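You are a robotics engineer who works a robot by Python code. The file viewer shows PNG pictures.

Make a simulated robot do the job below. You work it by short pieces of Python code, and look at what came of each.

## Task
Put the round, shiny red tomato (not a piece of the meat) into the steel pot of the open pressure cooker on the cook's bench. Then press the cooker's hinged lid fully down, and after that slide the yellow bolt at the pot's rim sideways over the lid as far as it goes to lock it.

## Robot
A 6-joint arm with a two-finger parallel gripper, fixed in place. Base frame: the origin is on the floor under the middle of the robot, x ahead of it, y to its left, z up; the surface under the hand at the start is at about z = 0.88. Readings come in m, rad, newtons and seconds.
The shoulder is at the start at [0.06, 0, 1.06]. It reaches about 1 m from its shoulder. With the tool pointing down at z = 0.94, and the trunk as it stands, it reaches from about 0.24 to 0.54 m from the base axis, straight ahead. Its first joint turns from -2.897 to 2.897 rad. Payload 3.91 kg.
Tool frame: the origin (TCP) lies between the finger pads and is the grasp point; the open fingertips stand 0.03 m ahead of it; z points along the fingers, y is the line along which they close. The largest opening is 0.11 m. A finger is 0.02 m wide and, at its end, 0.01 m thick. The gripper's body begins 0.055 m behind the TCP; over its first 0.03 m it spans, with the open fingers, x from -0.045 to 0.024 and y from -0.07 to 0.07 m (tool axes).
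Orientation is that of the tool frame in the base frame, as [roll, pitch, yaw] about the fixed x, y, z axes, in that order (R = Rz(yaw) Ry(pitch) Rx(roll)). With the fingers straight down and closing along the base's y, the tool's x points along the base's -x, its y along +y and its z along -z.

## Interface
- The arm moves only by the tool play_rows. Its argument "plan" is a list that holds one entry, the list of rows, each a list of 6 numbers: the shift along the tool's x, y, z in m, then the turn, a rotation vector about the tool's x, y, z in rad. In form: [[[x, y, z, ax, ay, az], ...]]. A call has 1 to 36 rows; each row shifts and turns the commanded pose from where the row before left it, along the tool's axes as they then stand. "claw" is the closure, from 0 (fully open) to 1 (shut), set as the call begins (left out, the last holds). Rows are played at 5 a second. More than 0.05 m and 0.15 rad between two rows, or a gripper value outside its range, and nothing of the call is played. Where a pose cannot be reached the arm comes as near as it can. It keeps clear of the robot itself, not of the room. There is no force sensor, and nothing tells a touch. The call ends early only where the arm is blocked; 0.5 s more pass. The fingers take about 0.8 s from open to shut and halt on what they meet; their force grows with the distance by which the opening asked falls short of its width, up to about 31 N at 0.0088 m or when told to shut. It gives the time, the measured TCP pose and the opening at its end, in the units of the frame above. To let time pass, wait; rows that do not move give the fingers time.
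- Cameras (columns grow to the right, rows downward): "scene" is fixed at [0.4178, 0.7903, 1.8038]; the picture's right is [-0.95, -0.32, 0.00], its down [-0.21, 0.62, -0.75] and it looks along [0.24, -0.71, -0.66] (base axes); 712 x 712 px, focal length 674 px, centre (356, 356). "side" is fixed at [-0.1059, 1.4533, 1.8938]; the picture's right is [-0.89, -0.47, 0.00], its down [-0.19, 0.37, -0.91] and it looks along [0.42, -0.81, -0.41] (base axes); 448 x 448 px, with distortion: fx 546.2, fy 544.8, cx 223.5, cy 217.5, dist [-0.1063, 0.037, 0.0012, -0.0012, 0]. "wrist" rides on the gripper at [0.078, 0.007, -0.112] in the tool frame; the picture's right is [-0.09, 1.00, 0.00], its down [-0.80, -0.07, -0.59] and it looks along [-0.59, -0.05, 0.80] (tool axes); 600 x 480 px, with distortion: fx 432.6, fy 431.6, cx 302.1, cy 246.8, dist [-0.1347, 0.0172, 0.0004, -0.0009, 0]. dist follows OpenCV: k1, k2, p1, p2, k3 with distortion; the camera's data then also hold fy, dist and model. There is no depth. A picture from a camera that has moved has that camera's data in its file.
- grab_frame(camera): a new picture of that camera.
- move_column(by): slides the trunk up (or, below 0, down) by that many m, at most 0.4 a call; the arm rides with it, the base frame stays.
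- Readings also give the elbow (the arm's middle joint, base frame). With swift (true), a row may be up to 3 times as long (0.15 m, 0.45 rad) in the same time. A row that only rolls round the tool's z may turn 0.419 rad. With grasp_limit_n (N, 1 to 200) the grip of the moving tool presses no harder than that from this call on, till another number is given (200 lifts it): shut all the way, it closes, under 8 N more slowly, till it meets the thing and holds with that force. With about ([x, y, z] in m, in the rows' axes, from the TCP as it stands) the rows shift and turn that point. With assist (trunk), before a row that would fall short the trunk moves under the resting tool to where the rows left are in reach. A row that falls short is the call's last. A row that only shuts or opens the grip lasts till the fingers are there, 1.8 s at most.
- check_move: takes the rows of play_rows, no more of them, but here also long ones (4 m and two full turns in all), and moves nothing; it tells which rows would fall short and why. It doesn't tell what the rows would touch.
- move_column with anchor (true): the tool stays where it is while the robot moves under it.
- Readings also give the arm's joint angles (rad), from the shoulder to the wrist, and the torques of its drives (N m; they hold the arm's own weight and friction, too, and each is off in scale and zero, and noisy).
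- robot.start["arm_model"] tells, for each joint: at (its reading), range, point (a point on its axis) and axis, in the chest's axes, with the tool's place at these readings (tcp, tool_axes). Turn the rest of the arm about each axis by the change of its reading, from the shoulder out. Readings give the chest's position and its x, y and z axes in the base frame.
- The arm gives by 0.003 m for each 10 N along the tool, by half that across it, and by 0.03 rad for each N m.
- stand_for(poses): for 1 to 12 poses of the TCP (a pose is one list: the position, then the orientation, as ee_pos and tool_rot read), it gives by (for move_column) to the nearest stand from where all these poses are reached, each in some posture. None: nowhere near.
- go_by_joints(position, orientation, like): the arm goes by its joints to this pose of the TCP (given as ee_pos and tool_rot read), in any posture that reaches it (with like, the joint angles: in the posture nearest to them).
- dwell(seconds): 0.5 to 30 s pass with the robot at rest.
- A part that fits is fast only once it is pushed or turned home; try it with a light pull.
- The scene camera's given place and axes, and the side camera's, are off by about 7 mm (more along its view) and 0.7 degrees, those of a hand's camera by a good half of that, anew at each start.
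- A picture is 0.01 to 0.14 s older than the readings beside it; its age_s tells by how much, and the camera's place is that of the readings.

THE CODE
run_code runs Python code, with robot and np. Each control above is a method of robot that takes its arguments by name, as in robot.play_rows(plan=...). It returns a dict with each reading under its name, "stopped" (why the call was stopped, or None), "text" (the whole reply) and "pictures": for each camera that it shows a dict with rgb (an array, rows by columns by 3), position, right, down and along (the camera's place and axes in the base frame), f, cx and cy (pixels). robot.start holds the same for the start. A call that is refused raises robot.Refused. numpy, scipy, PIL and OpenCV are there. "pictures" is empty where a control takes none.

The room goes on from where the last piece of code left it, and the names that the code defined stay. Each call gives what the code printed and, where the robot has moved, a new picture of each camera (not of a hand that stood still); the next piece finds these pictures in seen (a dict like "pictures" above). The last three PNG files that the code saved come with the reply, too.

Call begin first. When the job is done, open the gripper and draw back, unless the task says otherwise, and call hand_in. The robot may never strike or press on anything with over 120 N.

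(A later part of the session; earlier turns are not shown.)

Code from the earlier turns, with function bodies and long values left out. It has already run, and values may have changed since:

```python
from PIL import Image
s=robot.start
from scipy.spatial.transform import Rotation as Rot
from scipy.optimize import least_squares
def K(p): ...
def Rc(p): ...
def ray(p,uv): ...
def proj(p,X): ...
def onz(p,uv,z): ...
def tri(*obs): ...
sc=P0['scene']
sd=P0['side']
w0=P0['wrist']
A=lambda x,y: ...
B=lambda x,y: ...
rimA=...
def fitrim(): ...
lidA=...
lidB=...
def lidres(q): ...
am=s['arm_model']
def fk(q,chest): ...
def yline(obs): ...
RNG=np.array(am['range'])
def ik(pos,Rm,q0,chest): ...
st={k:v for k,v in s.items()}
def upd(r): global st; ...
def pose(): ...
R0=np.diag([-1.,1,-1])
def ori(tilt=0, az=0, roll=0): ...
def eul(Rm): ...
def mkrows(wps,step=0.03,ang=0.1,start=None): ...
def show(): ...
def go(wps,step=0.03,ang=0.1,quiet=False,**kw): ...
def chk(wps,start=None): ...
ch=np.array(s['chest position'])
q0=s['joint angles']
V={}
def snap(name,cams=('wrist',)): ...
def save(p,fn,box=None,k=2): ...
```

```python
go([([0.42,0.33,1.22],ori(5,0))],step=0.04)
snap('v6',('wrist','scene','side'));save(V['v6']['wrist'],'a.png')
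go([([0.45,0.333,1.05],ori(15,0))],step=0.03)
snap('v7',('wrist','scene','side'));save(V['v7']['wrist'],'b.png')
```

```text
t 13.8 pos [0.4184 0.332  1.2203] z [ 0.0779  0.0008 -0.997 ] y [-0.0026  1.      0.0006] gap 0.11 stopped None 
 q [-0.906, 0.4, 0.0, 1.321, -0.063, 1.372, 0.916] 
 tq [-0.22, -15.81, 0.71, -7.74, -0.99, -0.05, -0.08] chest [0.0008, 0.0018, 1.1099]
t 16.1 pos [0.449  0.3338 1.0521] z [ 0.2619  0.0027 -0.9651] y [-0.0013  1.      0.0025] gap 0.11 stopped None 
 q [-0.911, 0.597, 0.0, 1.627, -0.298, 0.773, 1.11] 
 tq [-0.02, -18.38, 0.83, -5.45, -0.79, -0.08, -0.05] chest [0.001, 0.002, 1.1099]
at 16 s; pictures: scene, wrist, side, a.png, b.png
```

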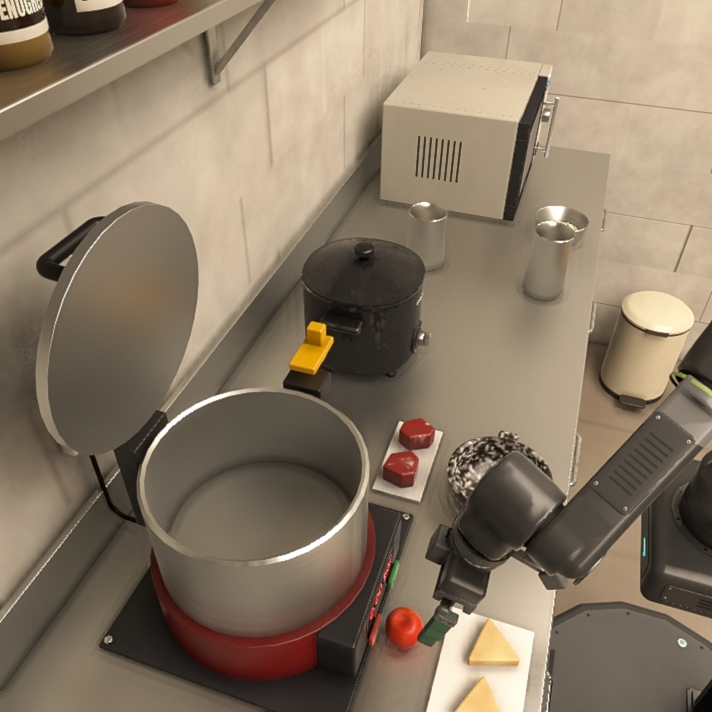

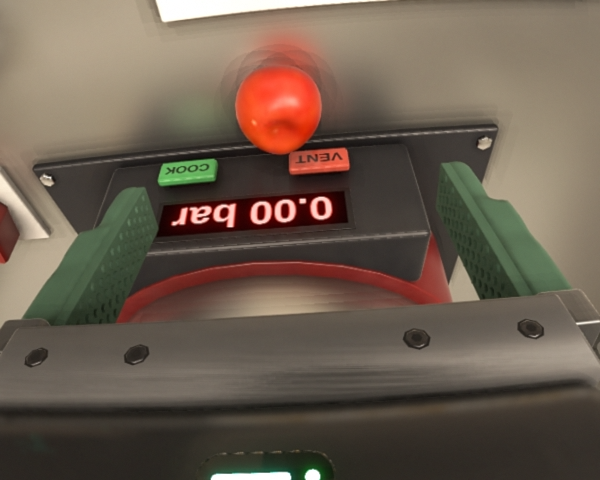

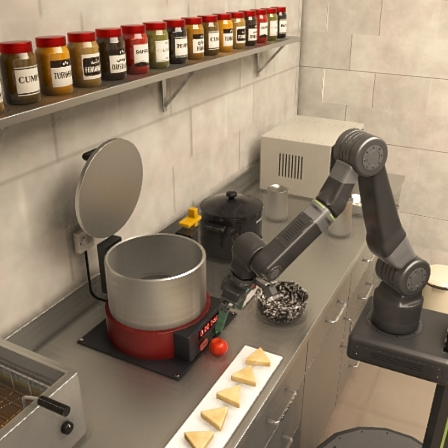

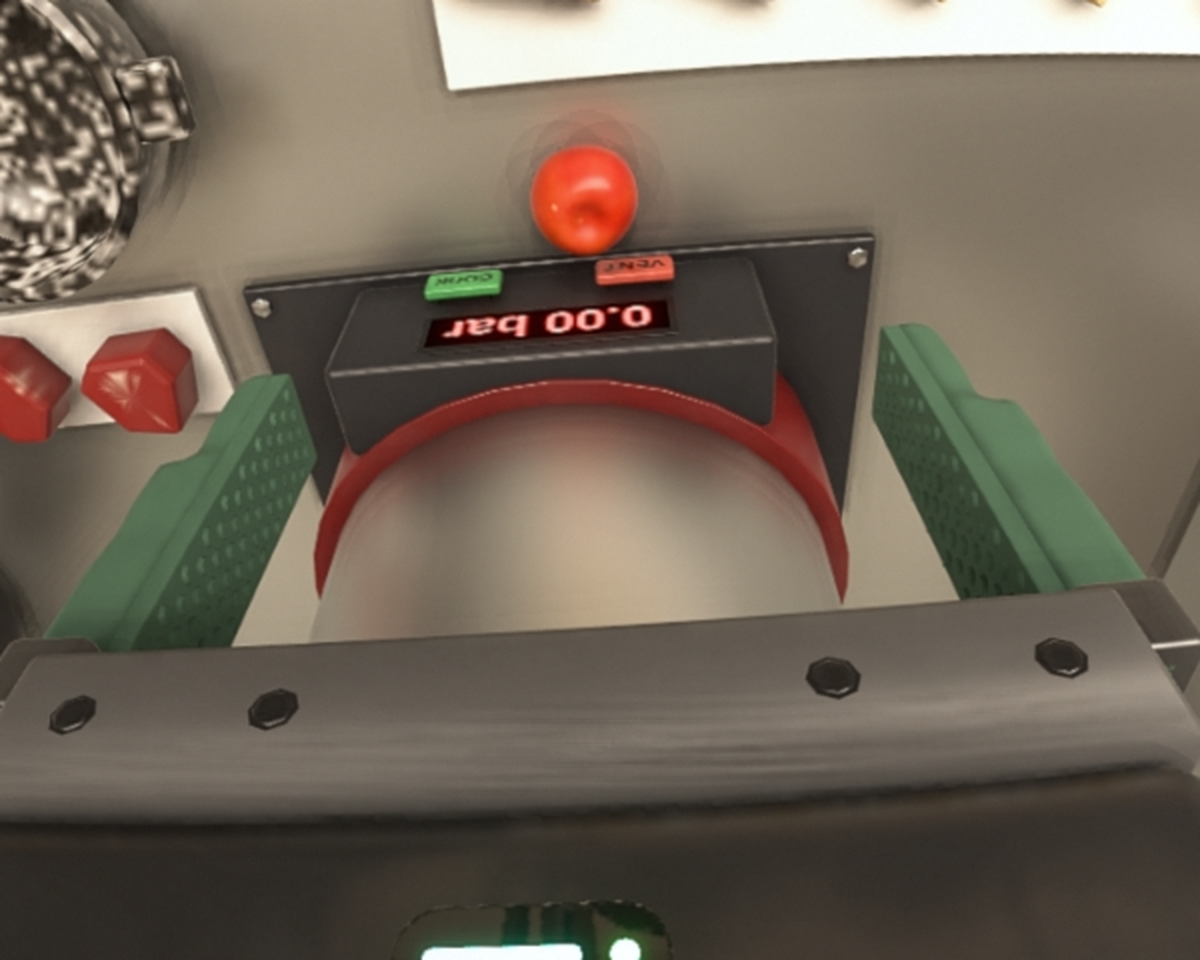

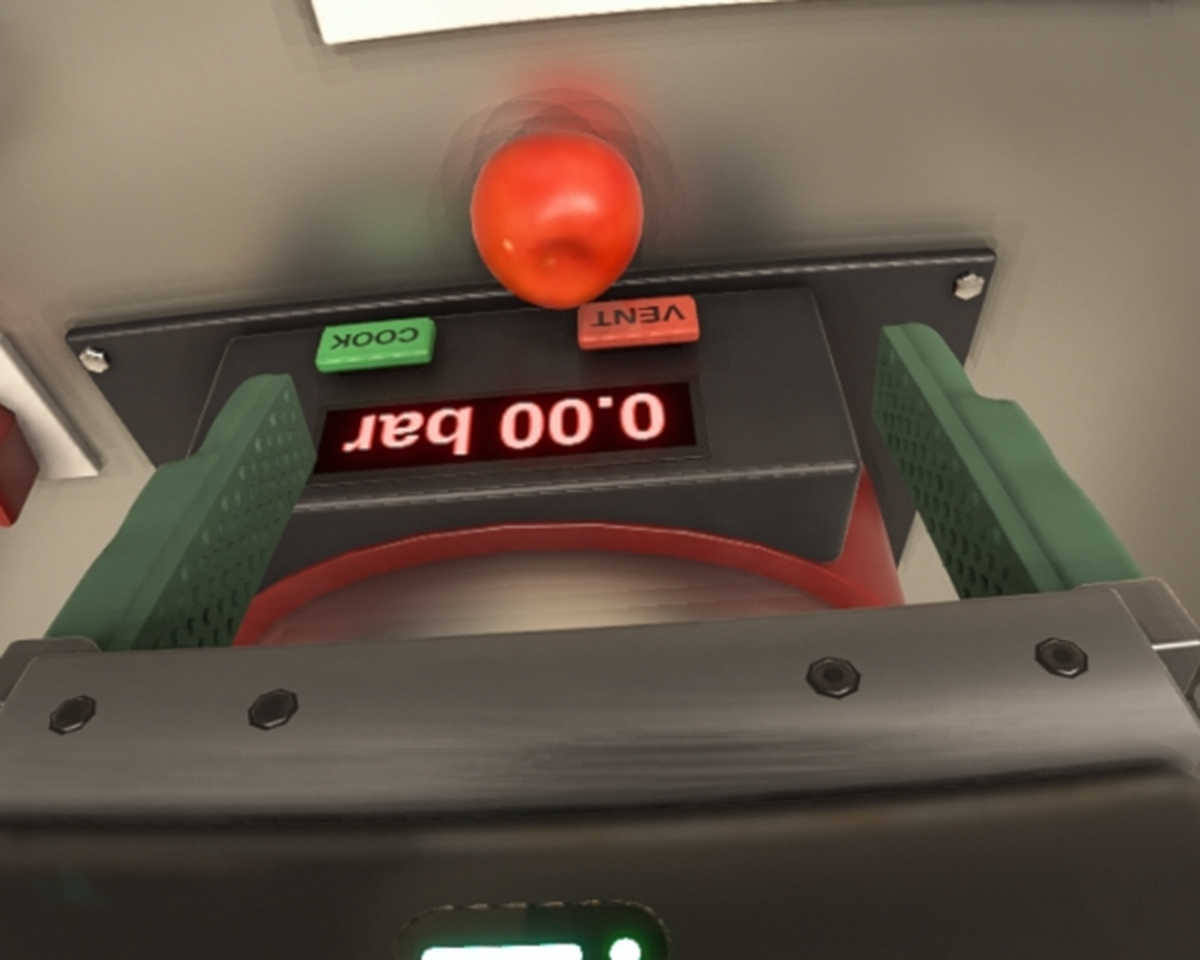

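```python
C=lambda x,y:(x/2-0.25,y/2-0.25)
cams={'sc':sc,'sd':sd,'w0':w0}
for k in V: cams[k]=V[k]['wrist']
def o_(**kw):
    return [(k,(A if k=='sc' else B if k=='sd' else C)(*v)) for k,v in kw.items()]
PT={
'screw2':o_(sc=(1016,865),sd=(734,774),v1=(603,33),v6=(261,307),v7=(94,359),w0=(1087,440)),
'screw3':o_(sd=(508,1021),v1=(1001,219),v6=(857,257),v7=(968,286)),
'screw1':o_(sc=(271,1174),sd=(125,879)),
'tomato':o_(sc=(1011,1145),sd=(674,907),v1=(904,99),v6=(584,200),v7=(557,219)),
'pan1':o_(sc=(884,1192),sd=(556,870),v1=(979,263),v6=(775,338),v7=(859,465)),
'pan2':o_(sc=(1003,855),sd=(698,724),v1=(711,144),v6=(329,375)),
'plate':o_(sc=(1130,1094),sd=(782,902),v6=(449,90),v7=(327,44)),
'knob':o_(sc=(793,386),sd=(573,353),v1=(396,593),v2=(292,83),v4=(398,414),v5=(151,412)),
'blk1':o_(v1=(458,475),v4=(448,249),v5=(170,281)),
'blk2':o_(v1=(532,490),v4=(552,246),v5=(250,273),sc=(800,553)),
'blk3':o_(v4=(557,331),v5=(289,317),sc=(709,535)),
'hin1':o_(sc=(414,605),sd=(284,467),v2=(557,101),v3=(640,15),v4=(762,476),v5=(521,386)),
'hin2':o_(sc=(335,707),v2=(667,107),v3=(730,53),v4=(890,467),v5=(633,378)),
'vent':o_(v1=(900,163),v6=(635,266),v7=(638,316),sc=(938,1148),sd=(616,898)),
'boltFL':o_(v1=(516,548),v4=(543,322),v5=(243,337),sc=(787,499)),
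'boltBL':o_(v1=(495,581),v4=(546,380),v5=(271,364),sc=(725,488),v2=(418,44)),
'boltFR':o_(v1=(375,521),v4=(348,331),v5=(107,352),sc=(833,420)),
}
CIRC={'rim':[('sc',A(*u)) for u in rimA if u[1]<900]+[('v5',C(*u)) for u in [(259,245),(275,185),(340,128),(440,90),(560,77),(680,92),(780,145),(830,215),(800,290),(720,342),(600,369),(480,368),(370,343),(290,298)]]+[('v4',C(*u)) for u in [(576,290),(590,215),(650,125),(730,58),(830,10),(600,365),(680,425),(800,454),(1100,368),(1170,310)]]+[('v1',C(*u)) for u in [(520,560),(545,500),(620,455),(700,431),(790,423),(870,432),(545,613)]]+[('v3',C(*u)) for u in [(700,23),(780,42),(860,46),(960,32)]]+[('v2',C(*u)) for u in [(470,42),(560,82),(680,92),(800,78),(900,48)]],
'lid':[('sc',A(*u)) for u in lidA]+[('sd',B(*u)) for u in lidB]+[('v2',C(*u)) for u in [(610,143),(700,163),(780,230),(825,330),(828,420),(790,515),(720,573),(640,589),(550,569),(470,497),(428,400),(428,300),(470,208),(540,158)]]+[('v3',C(*u)) for u in [(650,69),(730,95),(810,178),(865,295),(875,470),(845,548),(800,588),(750,600),(680,580),(610,515),(550,400),(520,270),(535,165),(580,95)]]+[('v5',C(*u)) for u in [(362,630),(390,535),(470,455),(590,417),(700,440),(780,515),(820,600)]]}
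TIPS=[((0.01,-0.055,0.03),C(290,375)),((-0.01,-0.055,0.03),C(316,456)),((0.01,0.055,0.03),C(882,328)),((-0.01,0.055,0.03),C(873,414))]
p7,R7=pose()
def corr(p,d):
    q=dict(p);M=Rc(p);q['position']=np.array(p['position'])+M.T@d[:3]
    M2=Rot.from_rotvec(d[3:]).as_matrix()@M;q['right'],q['down'],q['along']=M2;return q
names=list(PT)
X0=np.concatenate([tri(*[(cams[c],uv) for c,uv in PT[n]])[0] for n in names])
def getc(x): return {k:corr(p,x[0:6] if k=='sc' else x[6:12] if k=='sd' else x[12:18]) for k,p in cams.items()}
def resb(x):
    cc=getc(x);r=list(x[0:6]/np.r_[.005,.005,.009,.008,.008,.008])+list(x[6:12]/np.r_[.005,.005,.009,.008,.008,.008])+list(x[12:18]/np.r_[.003,.003,.005,.005,.005,.005])
    Xs=x[27:].reshape(-1,3)
    for n,X in zip(names,Xs):
        for c,uv in PT[n]: r+=list((proj(cc[c],X)[0]-uv)/1.2)
    for X,uv in TIPS: r+=list((proj(cc['v7'],p7+R7@np.array(X))[0]-uv)/3)
    for key,c0,n,rad in(('rim',x[18:21],np.array([0,0,1.]),x[21]),('lid',x[22:25],np.array([-np.cos(x[25]),0,np.sin(x[25])]),x[26])):
        for c,uv in CIRC[key]:
            o,v=ray(cc[c],uv);X=o+v*((c0-o)@n)/(v@n);r.append((np.linalg.norm(X-c0)-rad)/0.003)
    return np.array(r)
ob=least_squares(resb,np.r_[np.zeros(18),0.718,0.306,1.139,0.146,0.85,0.31,1.33,0,0.146,X0],loss='soft_l1')
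x=ob.x;CAL=x[:18].copy();print(x[:18].reshape(3,6),np.std(ob.fun));print('rim',x[18:22],'lid',x[22:27])
G=dict(zip(names,x[27:].reshape(-1,3)))
for n in names:print(n,G[n])
def cal(p,name): return corr(p,CAL[{'scene':slice(0,6),'side':slice(6,12),'wrist':slice(12,18)}[name]])
cc=getc(x)
print('tips',[proj(cc['v7'],p7+R7@np.array(X))[0]-uv for X,uv in TIPS])
for c,dpx in(('v7',171/2),('v6',106/2),('sc',95/2.5)):
    print('tomato dia',np.linalg.norm(G['tomato']-cc[c]['position'])*dpx/cc[c]['f'])
for uv in [(640,200),(720,243),(810,255),(930,225),(1040,130)]:
    for z in(0.95,0.96,0.97,0.98,0.99):
        X=onz(cc['v4'],C(*uv),z);print(round(np.hypot(*(X[:2]-x[18:20])),4),end=' ')
    print()
print('handle',tri((cc['sc'],A(108,238)),(cc['sd'],B(140,145))))
```

```text
[[ 0.0017 -0.001  -0.0085 -0.0055 -0.0045  0.0103]
 [ 0.0019  0.0005  0.0072 -0.0008 -0.0048 -0.0005]
 [ 0.0027 -0.0003 -0.0054 -0.0062 -0.0071 -0.0016]] 0.597526555177012
rim [0.7119 0.3013 1.1404 0.1461] lid [ 0.8479  0.3007  1.3225 -0.0764  0.1469]
screw2 [0.5439 0.1328 0.8906]
screw3 [0.5438 0.47   0.8918]
screw1 [0.8807 0.4726 0.8918]
tomato [0.4941 0.3239 0.9056]
pan1 [0.5408 0.4091 0.9768]
pan2 [0.5402 0.1953 0.9785]
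plate [0.4381 0.2627 0.8874]
knob [0.7119 0.0819 1.2035]
blk1 [0.6845 0.103  1.1402]
blk2 [0.6854 0.146  1.1396]
blk3 [0.7418 0.1455 1.1379]
hin1 [0.8667 0.2613 1.1467]
hin2 [0.8662 0.3397 1.1457]
vent [0.529  0.3469 0.915 ]
boltFL [0.6941 0.1411 1.1727]
boltBL [0.7313 0.1409 1.1743]
boltFR [0.6945 0.0634 1.1732]
tips [array([ 0.1777, -2.1742]), array([1.1317, 0.8143]), array([-3.4252, -2.0747]), array([-3.4008,  1.232 ])]
tomato dia 0.0556979891798055
tomato dia 0.05579087027184684
tomato dia 0.05765245237974889
0.1582 0.152 0.1462 0.1406 0.1355 
0.1685 0.1594 0.1506 0.1419 0.1334 
0.1782 0.1674 0.1567 0.1461 0.1355 
0.1819 0.1707 0.1596 0.1486 0.1375 
0.168 0.159 0.1502 0.1416 0.1332 
handle (array([0.9075, 0.3398, 1.423 ]), [0.0012, 0.0012])
at 16 s; pictures: none, as the robot has not moved
```

```python
Rg=ori(20,0);T=G['tomato'];pg=T-0.012*Rg[:,2]
print(pg,chk([(pg-0.06*Rg[:,2],Rg),(pg,Rg)]))
go([(pg-0.065*Rg[:,2],Rg)],step=0.02)
snap('v8',('wrist','scene','side'));save(V['v8']['wrist'],'a.png')
print(proj(cal(V['v8']['wrist'],'wrist'),T)*2)
```

```text
[0.4899 0.3239 0.9169] every row is in reach
t 17.3 pos [0.469  0.3238 0.9796] z [ 0.3438 -0.0004 -0.939 ] y [-0.0004  1.     -0.0006] gap 0.11 stopped None 
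 q [-0.88, 0.73, 0.0, 1.735, -0.565, 0.517, 1.353] 
 tq [-0.37, -20.19, 0.77, -3.71, -0.71, -0.1, -0.03] chest [0.0011, 0.0005, 1.1084]
[[586.8494 285.7203]]
at 17 s; pictures: scene, wrist, side, a.png
```

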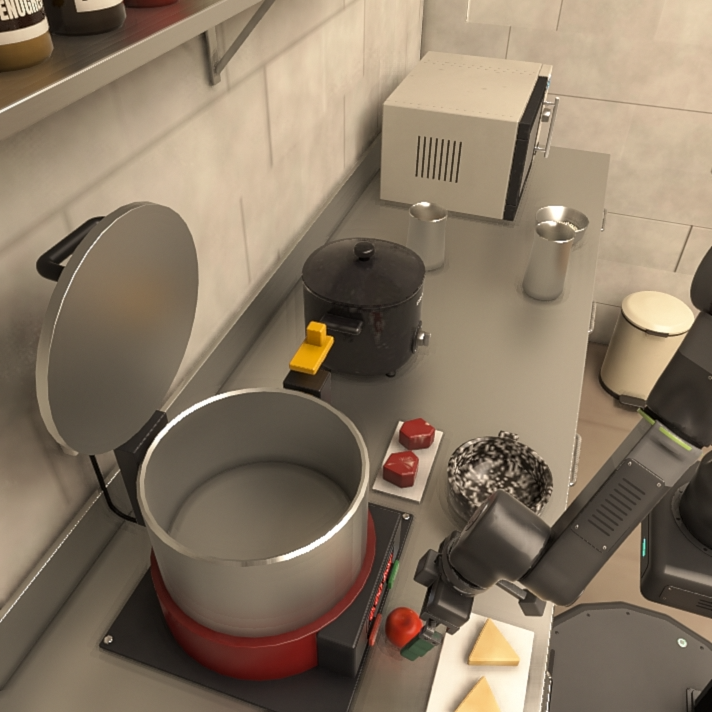

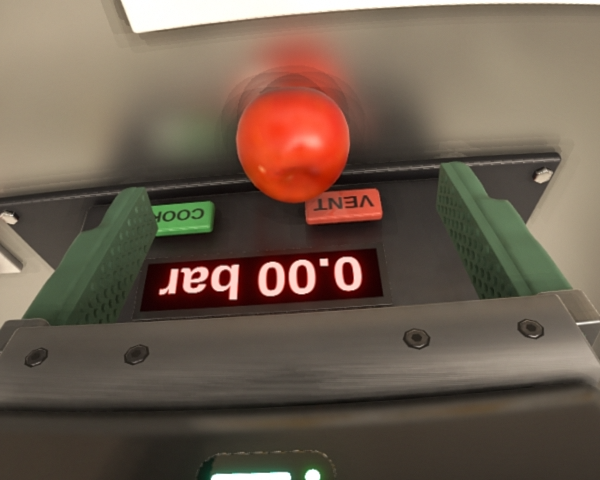

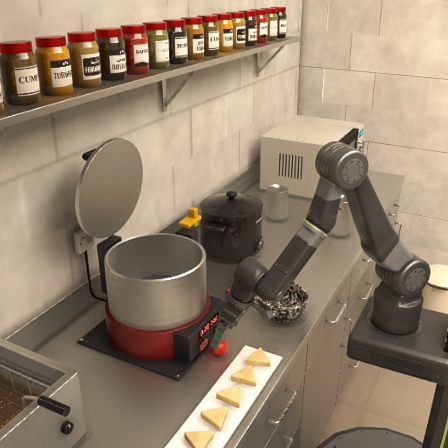

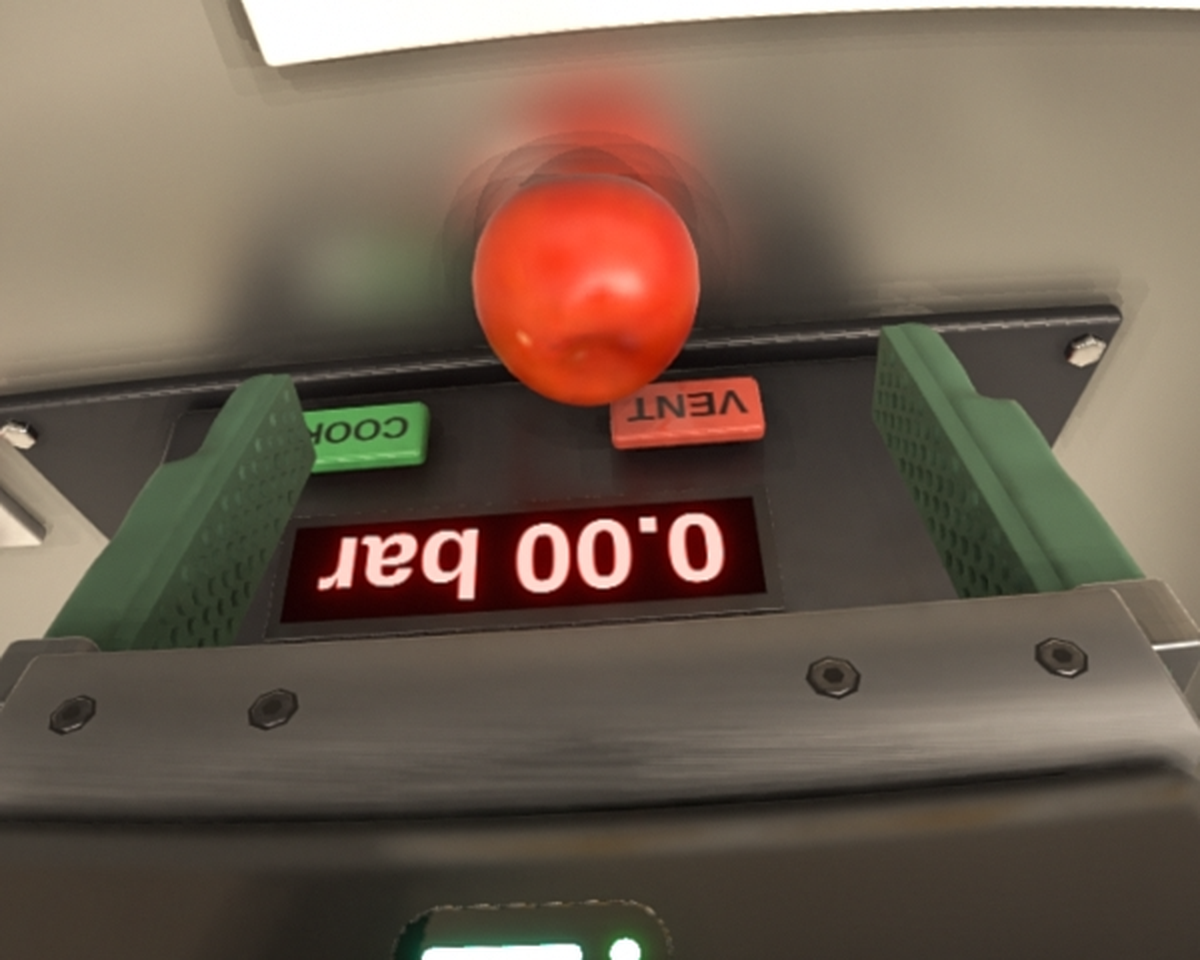

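```python
go([(pg+[0,0,0.001],Rg)],step=0.012)
snap('v9');save(V['v9']['wrist'],'a.png')
Z=[0.]*6
upd(robot.play_rows(plan=[[Z]*8],claw=1,grasp_limit_n=11));show()
```

```text
t 18.9 pos [0.4886 0.3231 0.914 ] z [ 0.3438 -0.     -0.939 ] y [-0.0014  1.     -0.0006] gap 0.11 stopped None 
 q [-0.833, 0.881, 0.0, 1.723, -0.731, 0.389, 1.492] 
 tq [0.34, -22.25, 0.79, -2.65, -0.52, -0.16, -0.05] chest [0.0011, 0.0006, 1.1084]
t 24.7 pos [0.4887 0.3227 0.9166] z [ 0.3382 -0.0018 -0.9411] y [ 0.0011  1.     -0.0015] gap 0.051 stopped None 
 q [-0.833, 0.88, 0.0, 1.721, -0.714, 0.393, 1.478] 
 tq [-0.85, -20.13, 0.8, -2.76, -0.38, -0.21, -0.04] chest [0.001, 0.0003, 1.1084]
at 25 s; pictures: scene, wrist, side, a.png
```

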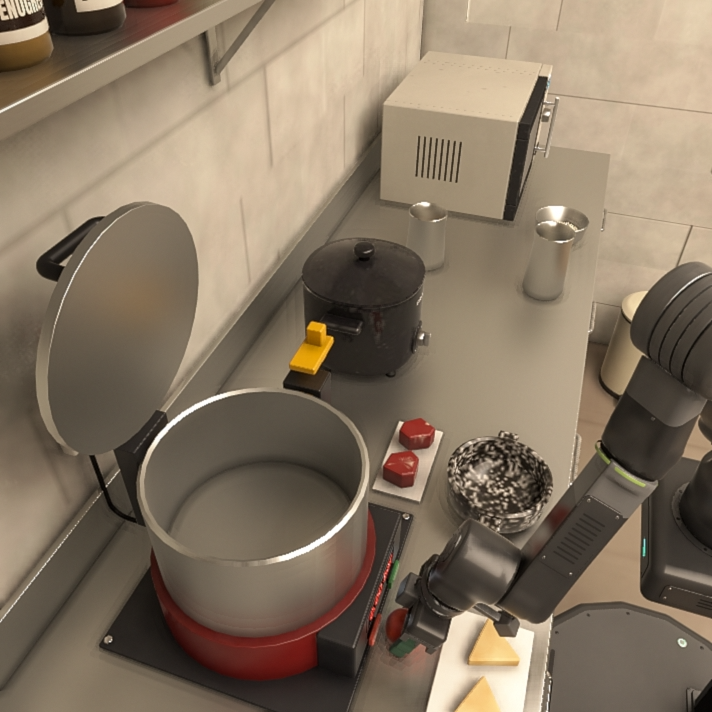

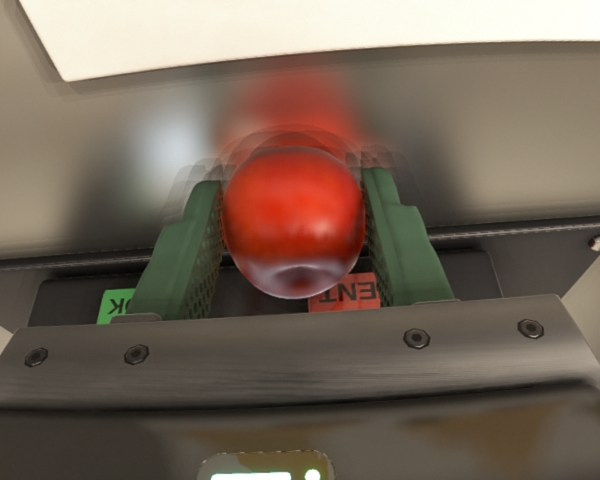

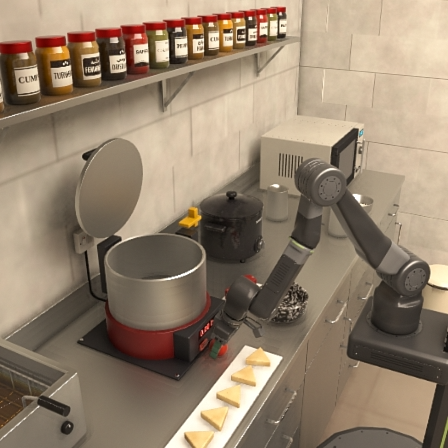

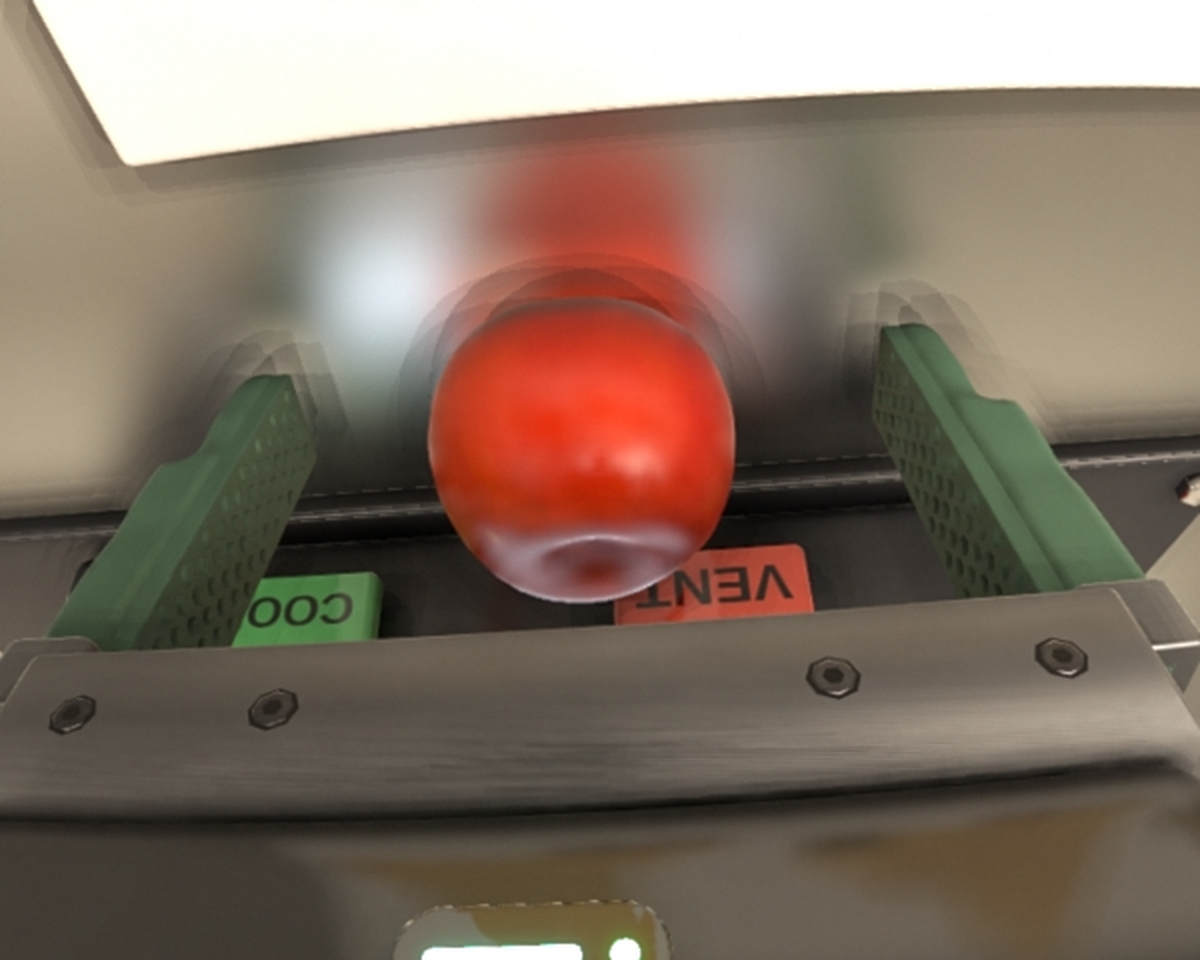

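```python
def go(wps,step=0.03,ang=0.1,quiet=False,settle=3,**kw):
    rows=mkrows(wps,step,ang)+[[0.]*6]*settle
    for i in range(0,len(rows),36):
        r=upd(robot.play_rows(plan=[rows[i:i+36]],**kw))
        if r['stopped']: print('STOP',r['text']);break
    if not quiet: show()
    return r
p,Rm=pose();TOFF=Rm.T@(T-p);print('tomato in tool',TOFF,'height of TCP above bench',p[2]-0.88)
go([([0.472,0.323,0.97],Rg)],step=0.012,settle=0)
go([([0.46,0.32,1.10],Rg),([0.47,0.31,1.23],ori(20,10))],step=0.025)
for pp,RR in [([0.72,0.301,1.21],ori(12,22)),([0.73,0.305,1.1],ori(6,24)),([0.73,0.305,1.025],ori(5,24))]:
    q,e=ik(np.array(pp),RR,st['joint angles'],np.array(st['chest position']));print(q,e,fk(q,np.array(st['chest position']))[2][3:])
print(chk([([0.72,0.301,1.21],ori(12,22)),([0.73,0.305,1.1],ori(6,24)),([0.73,0.305,1.025],ori(5,24))]))
```

```text
tomato in tool [-0.0013  0.0012  0.0121] height of TCP above bench 0.036599999999999966
t 26.4 pos [0.4714 0.3209 0.968 ] z [ 0.3438  0.0034 -0.939 ] y [-0.0006  1.      0.0034] gap 0.051 stopped None 
 q [-0.869, 0.752, 0.0, 1.742, -0.592, 0.485, 1.375] 
 tq [0.32, -20.81, 0.83, -4.21, -0.48, -0.18, -0.19] chest [0.001, 0.0005, 1.1084]
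t 29.4 pos [0.4696 0.3127 1.2328] z [ 0.3352  0.0575 -0.9404] y [-0.1758  0.9844 -0.0024] gap 0.0508 stopped None 
 q [-0.859, 0.356, 0.0, 1.415, -0.244, 1.11, 0.764] 
 tq [-0.08, -14.74, 0.72, -7.65, -1.25, -0.42, -0.03] chest [0.0006, 0.0001, 1.1084]
[-0.5261  0.9331  0.      0.4882 -0.0292  1.5126  0.1407] 3.9637670886395504e-11 [[0.3338 0.159  1.4045]
 [0.4388 0.2199 1.3723]
 [0.6805 0.2851 1.4105]
 [0.694  0.2906 1.3421]]
[-0.5187  1.0652  0.      0.5252 -0.0102  1.4466  0.1004] 4.907980170151905e-10 [[0.3665 0.1749 1.3603]
 [0.4656 0.2315 1.3081]
 [0.7105 0.2963 1.3039]
 [0.7172 0.2993 1.2343]]
[-0.5182  1.1299  0.      0.6057 -0.0087  1.3189  0.101 ] 4.4303621830074946e-10 [[0.38   0.1824 1.3371]
 [0.4716 0.2347 1.2689]
 [0.7137 0.2978 1.2292]
 [0.7193 0.3003 1.1595]]
every row is in reach
at 29 s; pictures: scene, wrist, side
```

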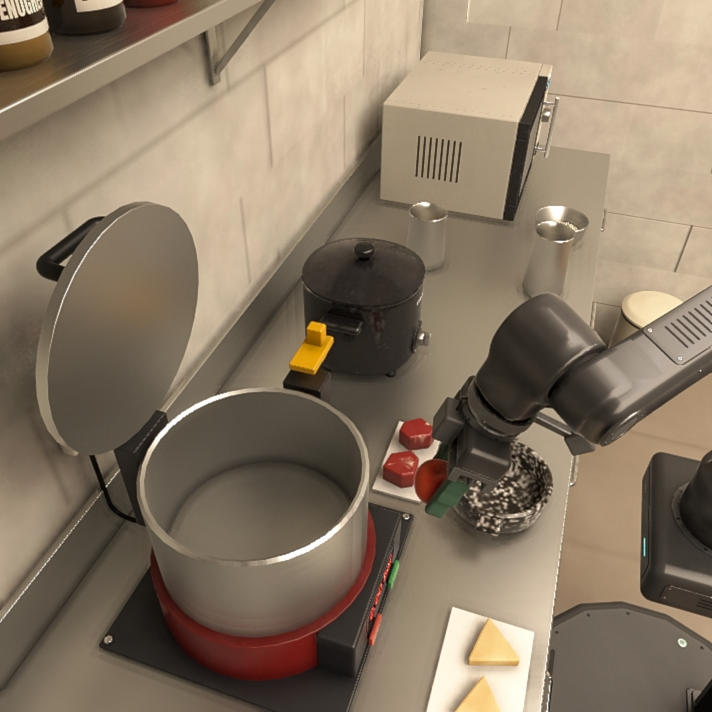

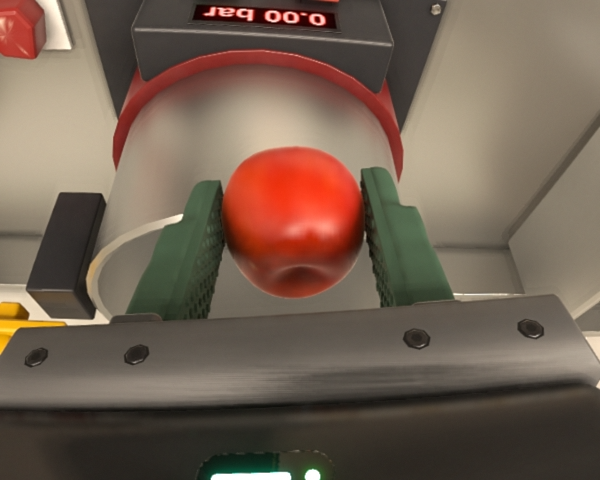

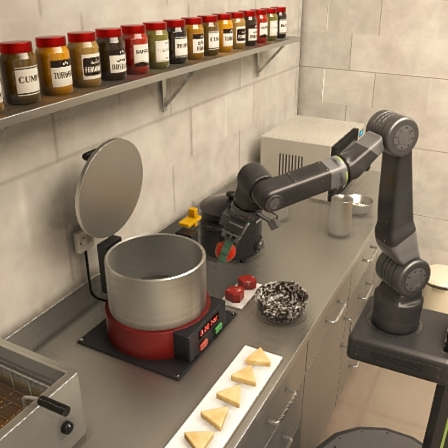

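```python
go([([0.715,0.301,1.215],ori(12,22))],step=0.025)
snap('v10',('wrist','scene','side'));save(V['v10']['wrist'],'a.png')
go([([0.725,0.305,1.10],ori(6,24))],step=0.02)
snap('v11',('wrist','scene','side'));save(V['v11']['wrist'],'b.png');save(V['v11']['scene'],'c.png',(80,250,480,650),3)
```

```text
t 32.9 pos [0.7167 0.2988 1.213 ] z [ 0.2016  0.0731 -0.9767] y [-0.3683  0.9297 -0.0064] gap 0.051 stopped None 
 q [-0.527, 0.908, 0.0, 0.524, -0.037, 1.494, 0.148] 
 tq [0.52, -28.71, 0.75, -8.36, -0.96, -0.33, -0.12] chest [0.0026, 0.0012, 1.1097]
t 34.7 pos [0.7261 0.3057 1.1022] z [ 0.0931  0.046  -0.9946] y [-0.4123  0.911   0.0036] gap 0.051 stopped None 
 q [-0.522, 1.045, 0.0, 0.555, -0.005, 1.433, 0.096] 
 tq [0.05, -29.71, 0.75, -8.28, -0.97, -0.1, -0.1] chest [0.0028, 0.0013, 1.1097]
at 35 s; pictures: scene, wrist, side, a.png, b.png, c.png
```

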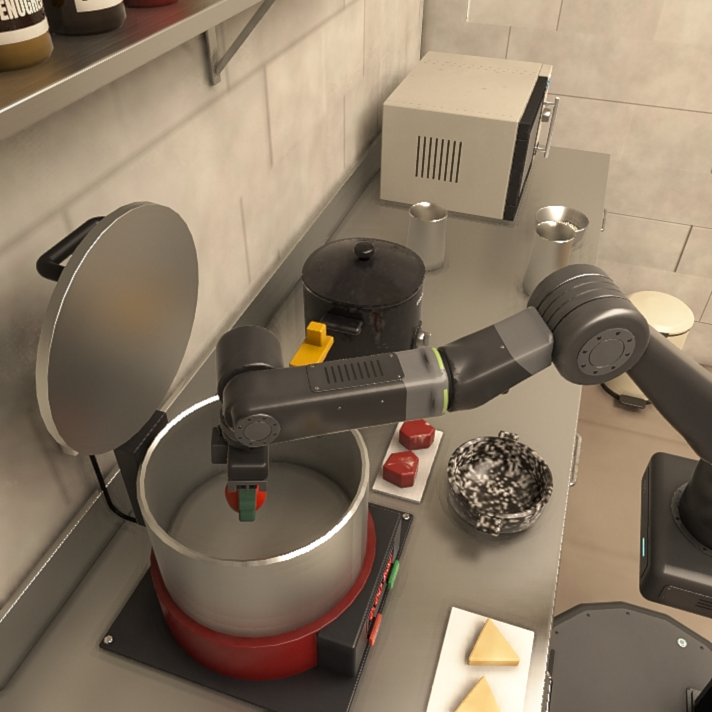

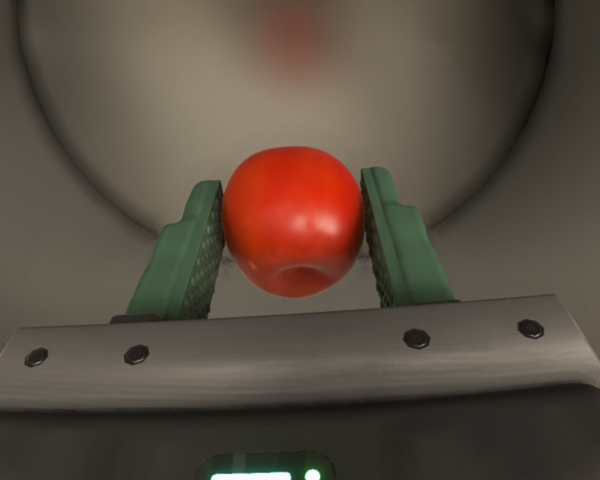

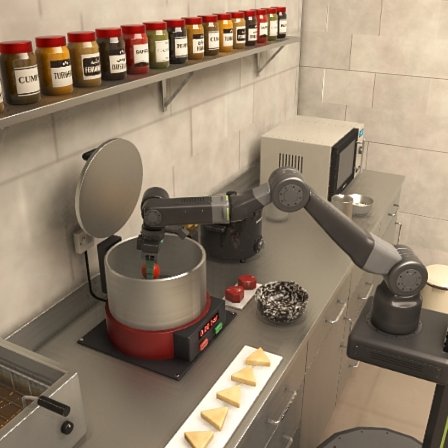

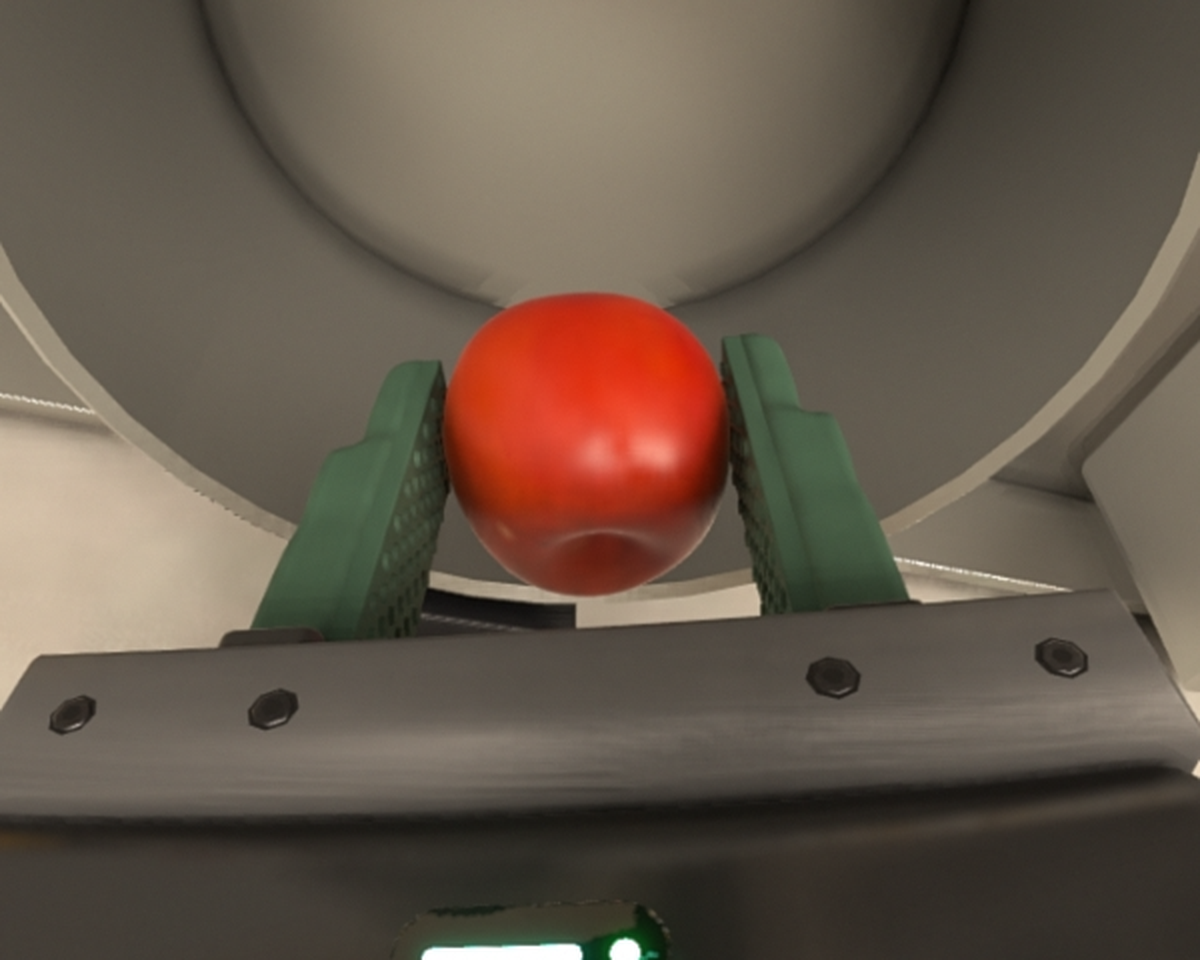

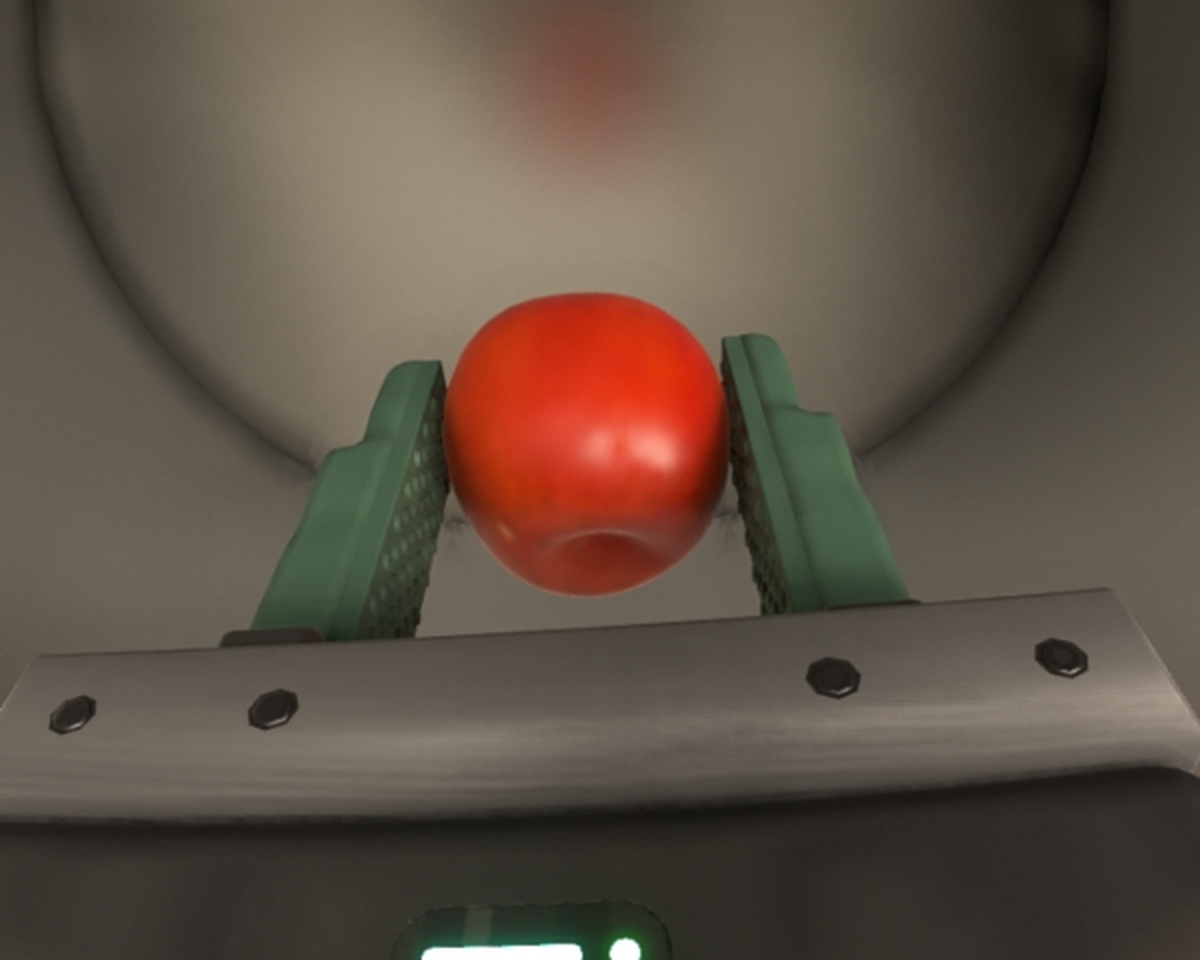

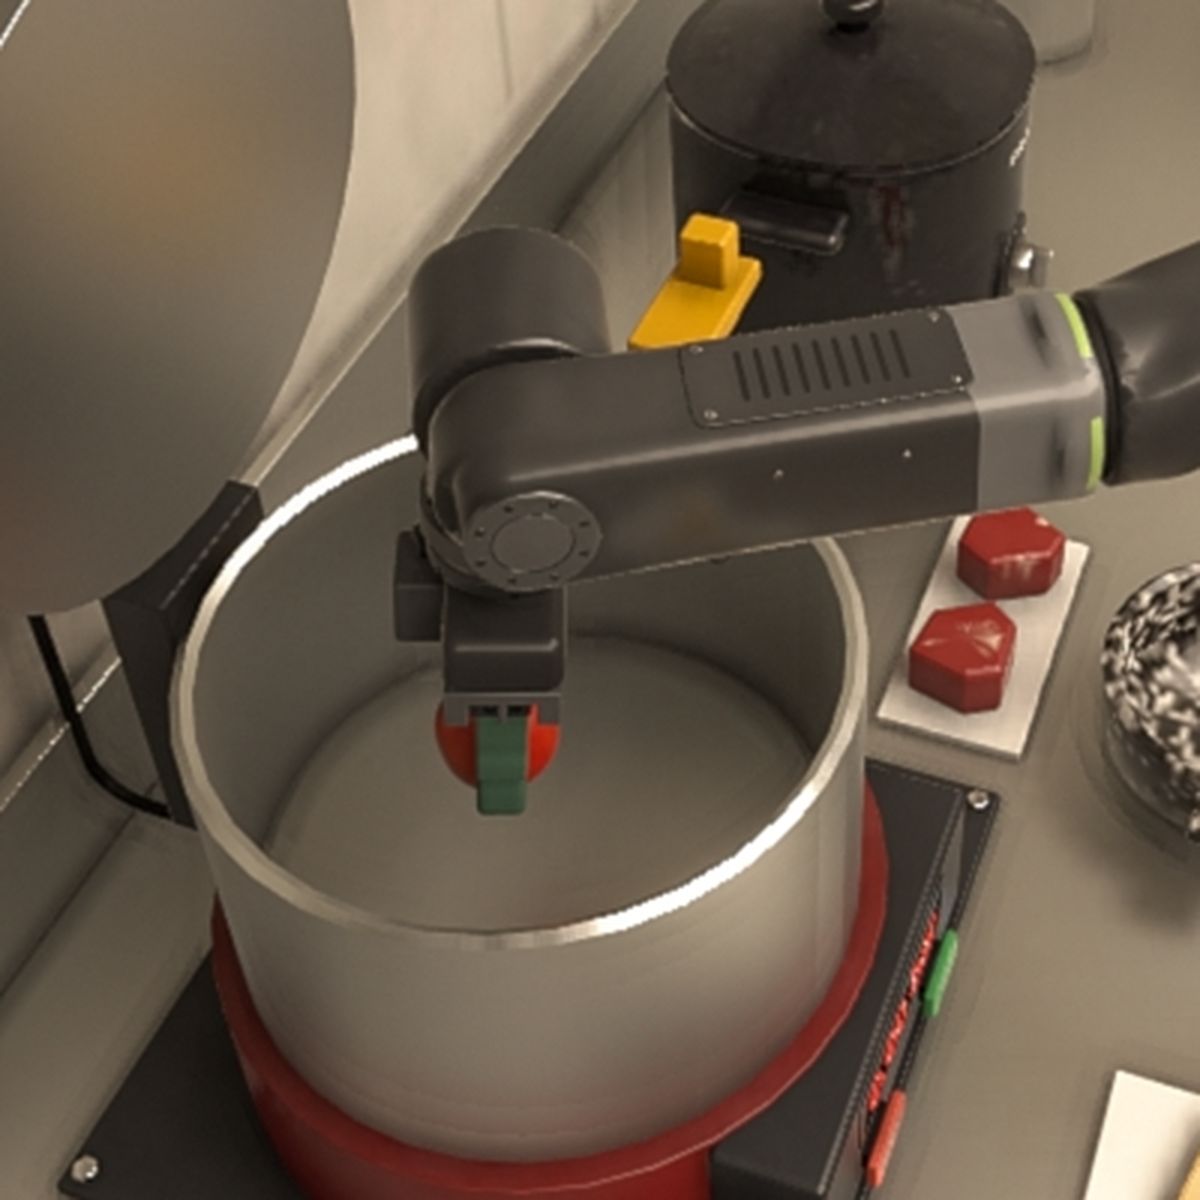

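```python
obsf=[(cal(V['v10']['wrist'],'wrist'),C(*u)) for u in [(203,10),(232,90),(280,168),(350,237),(440,286),(740,283),(830,228),(900,155),(945,75),(965,10)]]+[(cal(V['v11']['wrist'],'wrist'),C(*u)) for u in [(35,20),(48,120),(95,250),(180,370),(290,458),(900,432),(1000,330),(1070,205),(1105,80)]]+[(cc['v4'],C(*u)) for u in [(640,200),(720,243),(810,255),(930,225),(1040,130)]]
def rf(q): return [np.hypot(*(onz(p,uv,q[2])[:2]-q[:2]))-q[3] for p,uv in obsf]
o=least_squares(rf,[0.712,0.301,0.987,0.138]);print(o.x,np.std(o.fun))
o=least_squares(lambda q:rf([q[0],q[1],q[2],0.138]),[0.712,0.301,0.987]);print(o.x,np.std(o.fun))
w=cal(V['v10']['wrist'],'wrist')
print([round(np.hypot(*(onz(w,C(*u),1.1404)[:2]-[0.7119,0.3013])),4) for u in [(60,325),(150,435),(250,500),(1000,442),(1100,345),(1170,235),(45,355),(140,450),(1000,472),(1100,378)]])
```

```text
[0.7113 0.2997 0.9934 0.135 ] 0.0016104296347210733
[0.7126 0.3002 0.9883] 0.0017348682714790173
[np.float64(0.1356), np.float64(0.1391), np.float64(0.1376), np.float64(0.1356), np.float64(0.1364), np.float64(0.1367), np.float64(0.1459), np.float64(0.1466), np.float64(0.1462), np.float64(0.1444)]
at 35 s; pictures: none, as the robot has not moved
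```

```python
Rp=ori(6,24)
go([([0.727,0.306,1.045],Rp)],step=0.012)
go([([0.727,0.306,1.036],Rp)],step=0.004)
snap('v12');save(V['v12']['wrist'],'a.png')
go([([0.727,0.306,1.031],Rp)],step=0.003)
snap('v13');save(V['v13']['wrist'],'b.png')
```

```text
t 36.4 pos [0.7259 0.3072 1.0439] z [ 0.0939  0.0443 -0.9946] y [-0.404   0.9148  0.0026] gap 0.051 stopped None 
 q [-0.524, 1.087, 0.0, 0.637, -0.007, 1.312, 0.108] 
 tq [0.18, -30.19, 0.73, -8.0, -0.98, -0.08, -0.06] chest [0.0028, 0.0013, 1.1097]
t 37.7 pos [0.7251 0.306  1.0371] z [ 0.0939  0.0443 -0.9946] y [-0.404   0.9148  0.0026] gap 0.051 stopped None 
 q [-0.52, 1.093, 0.0, 0.648, -0.007, 1.297, 0.106] 
 tq [0.08, -30.93, 0.67, -7.82, -0.96, -0.15, -0.09] chest [0.0028, 0.0013, 1.1097]
t 39.0 pos [0.7277 0.3051 1.0319] z [ 0.0932  0.0361 -0.995 ] y [-0.4123  0.911  -0.0056] gap 0.051 stopped None 
 q [-0.522, 1.105, 0.0, 0.644, -0.016, 1.292, 0.099] 
 tq [0.17, -30.76, 0.83, -7.93, -0.95, -0.1, -0.08] chest [0.0028, 0.0013, 1.1097]
at 39 s; pictures: scene, wrist, side, a.png, b.png
```

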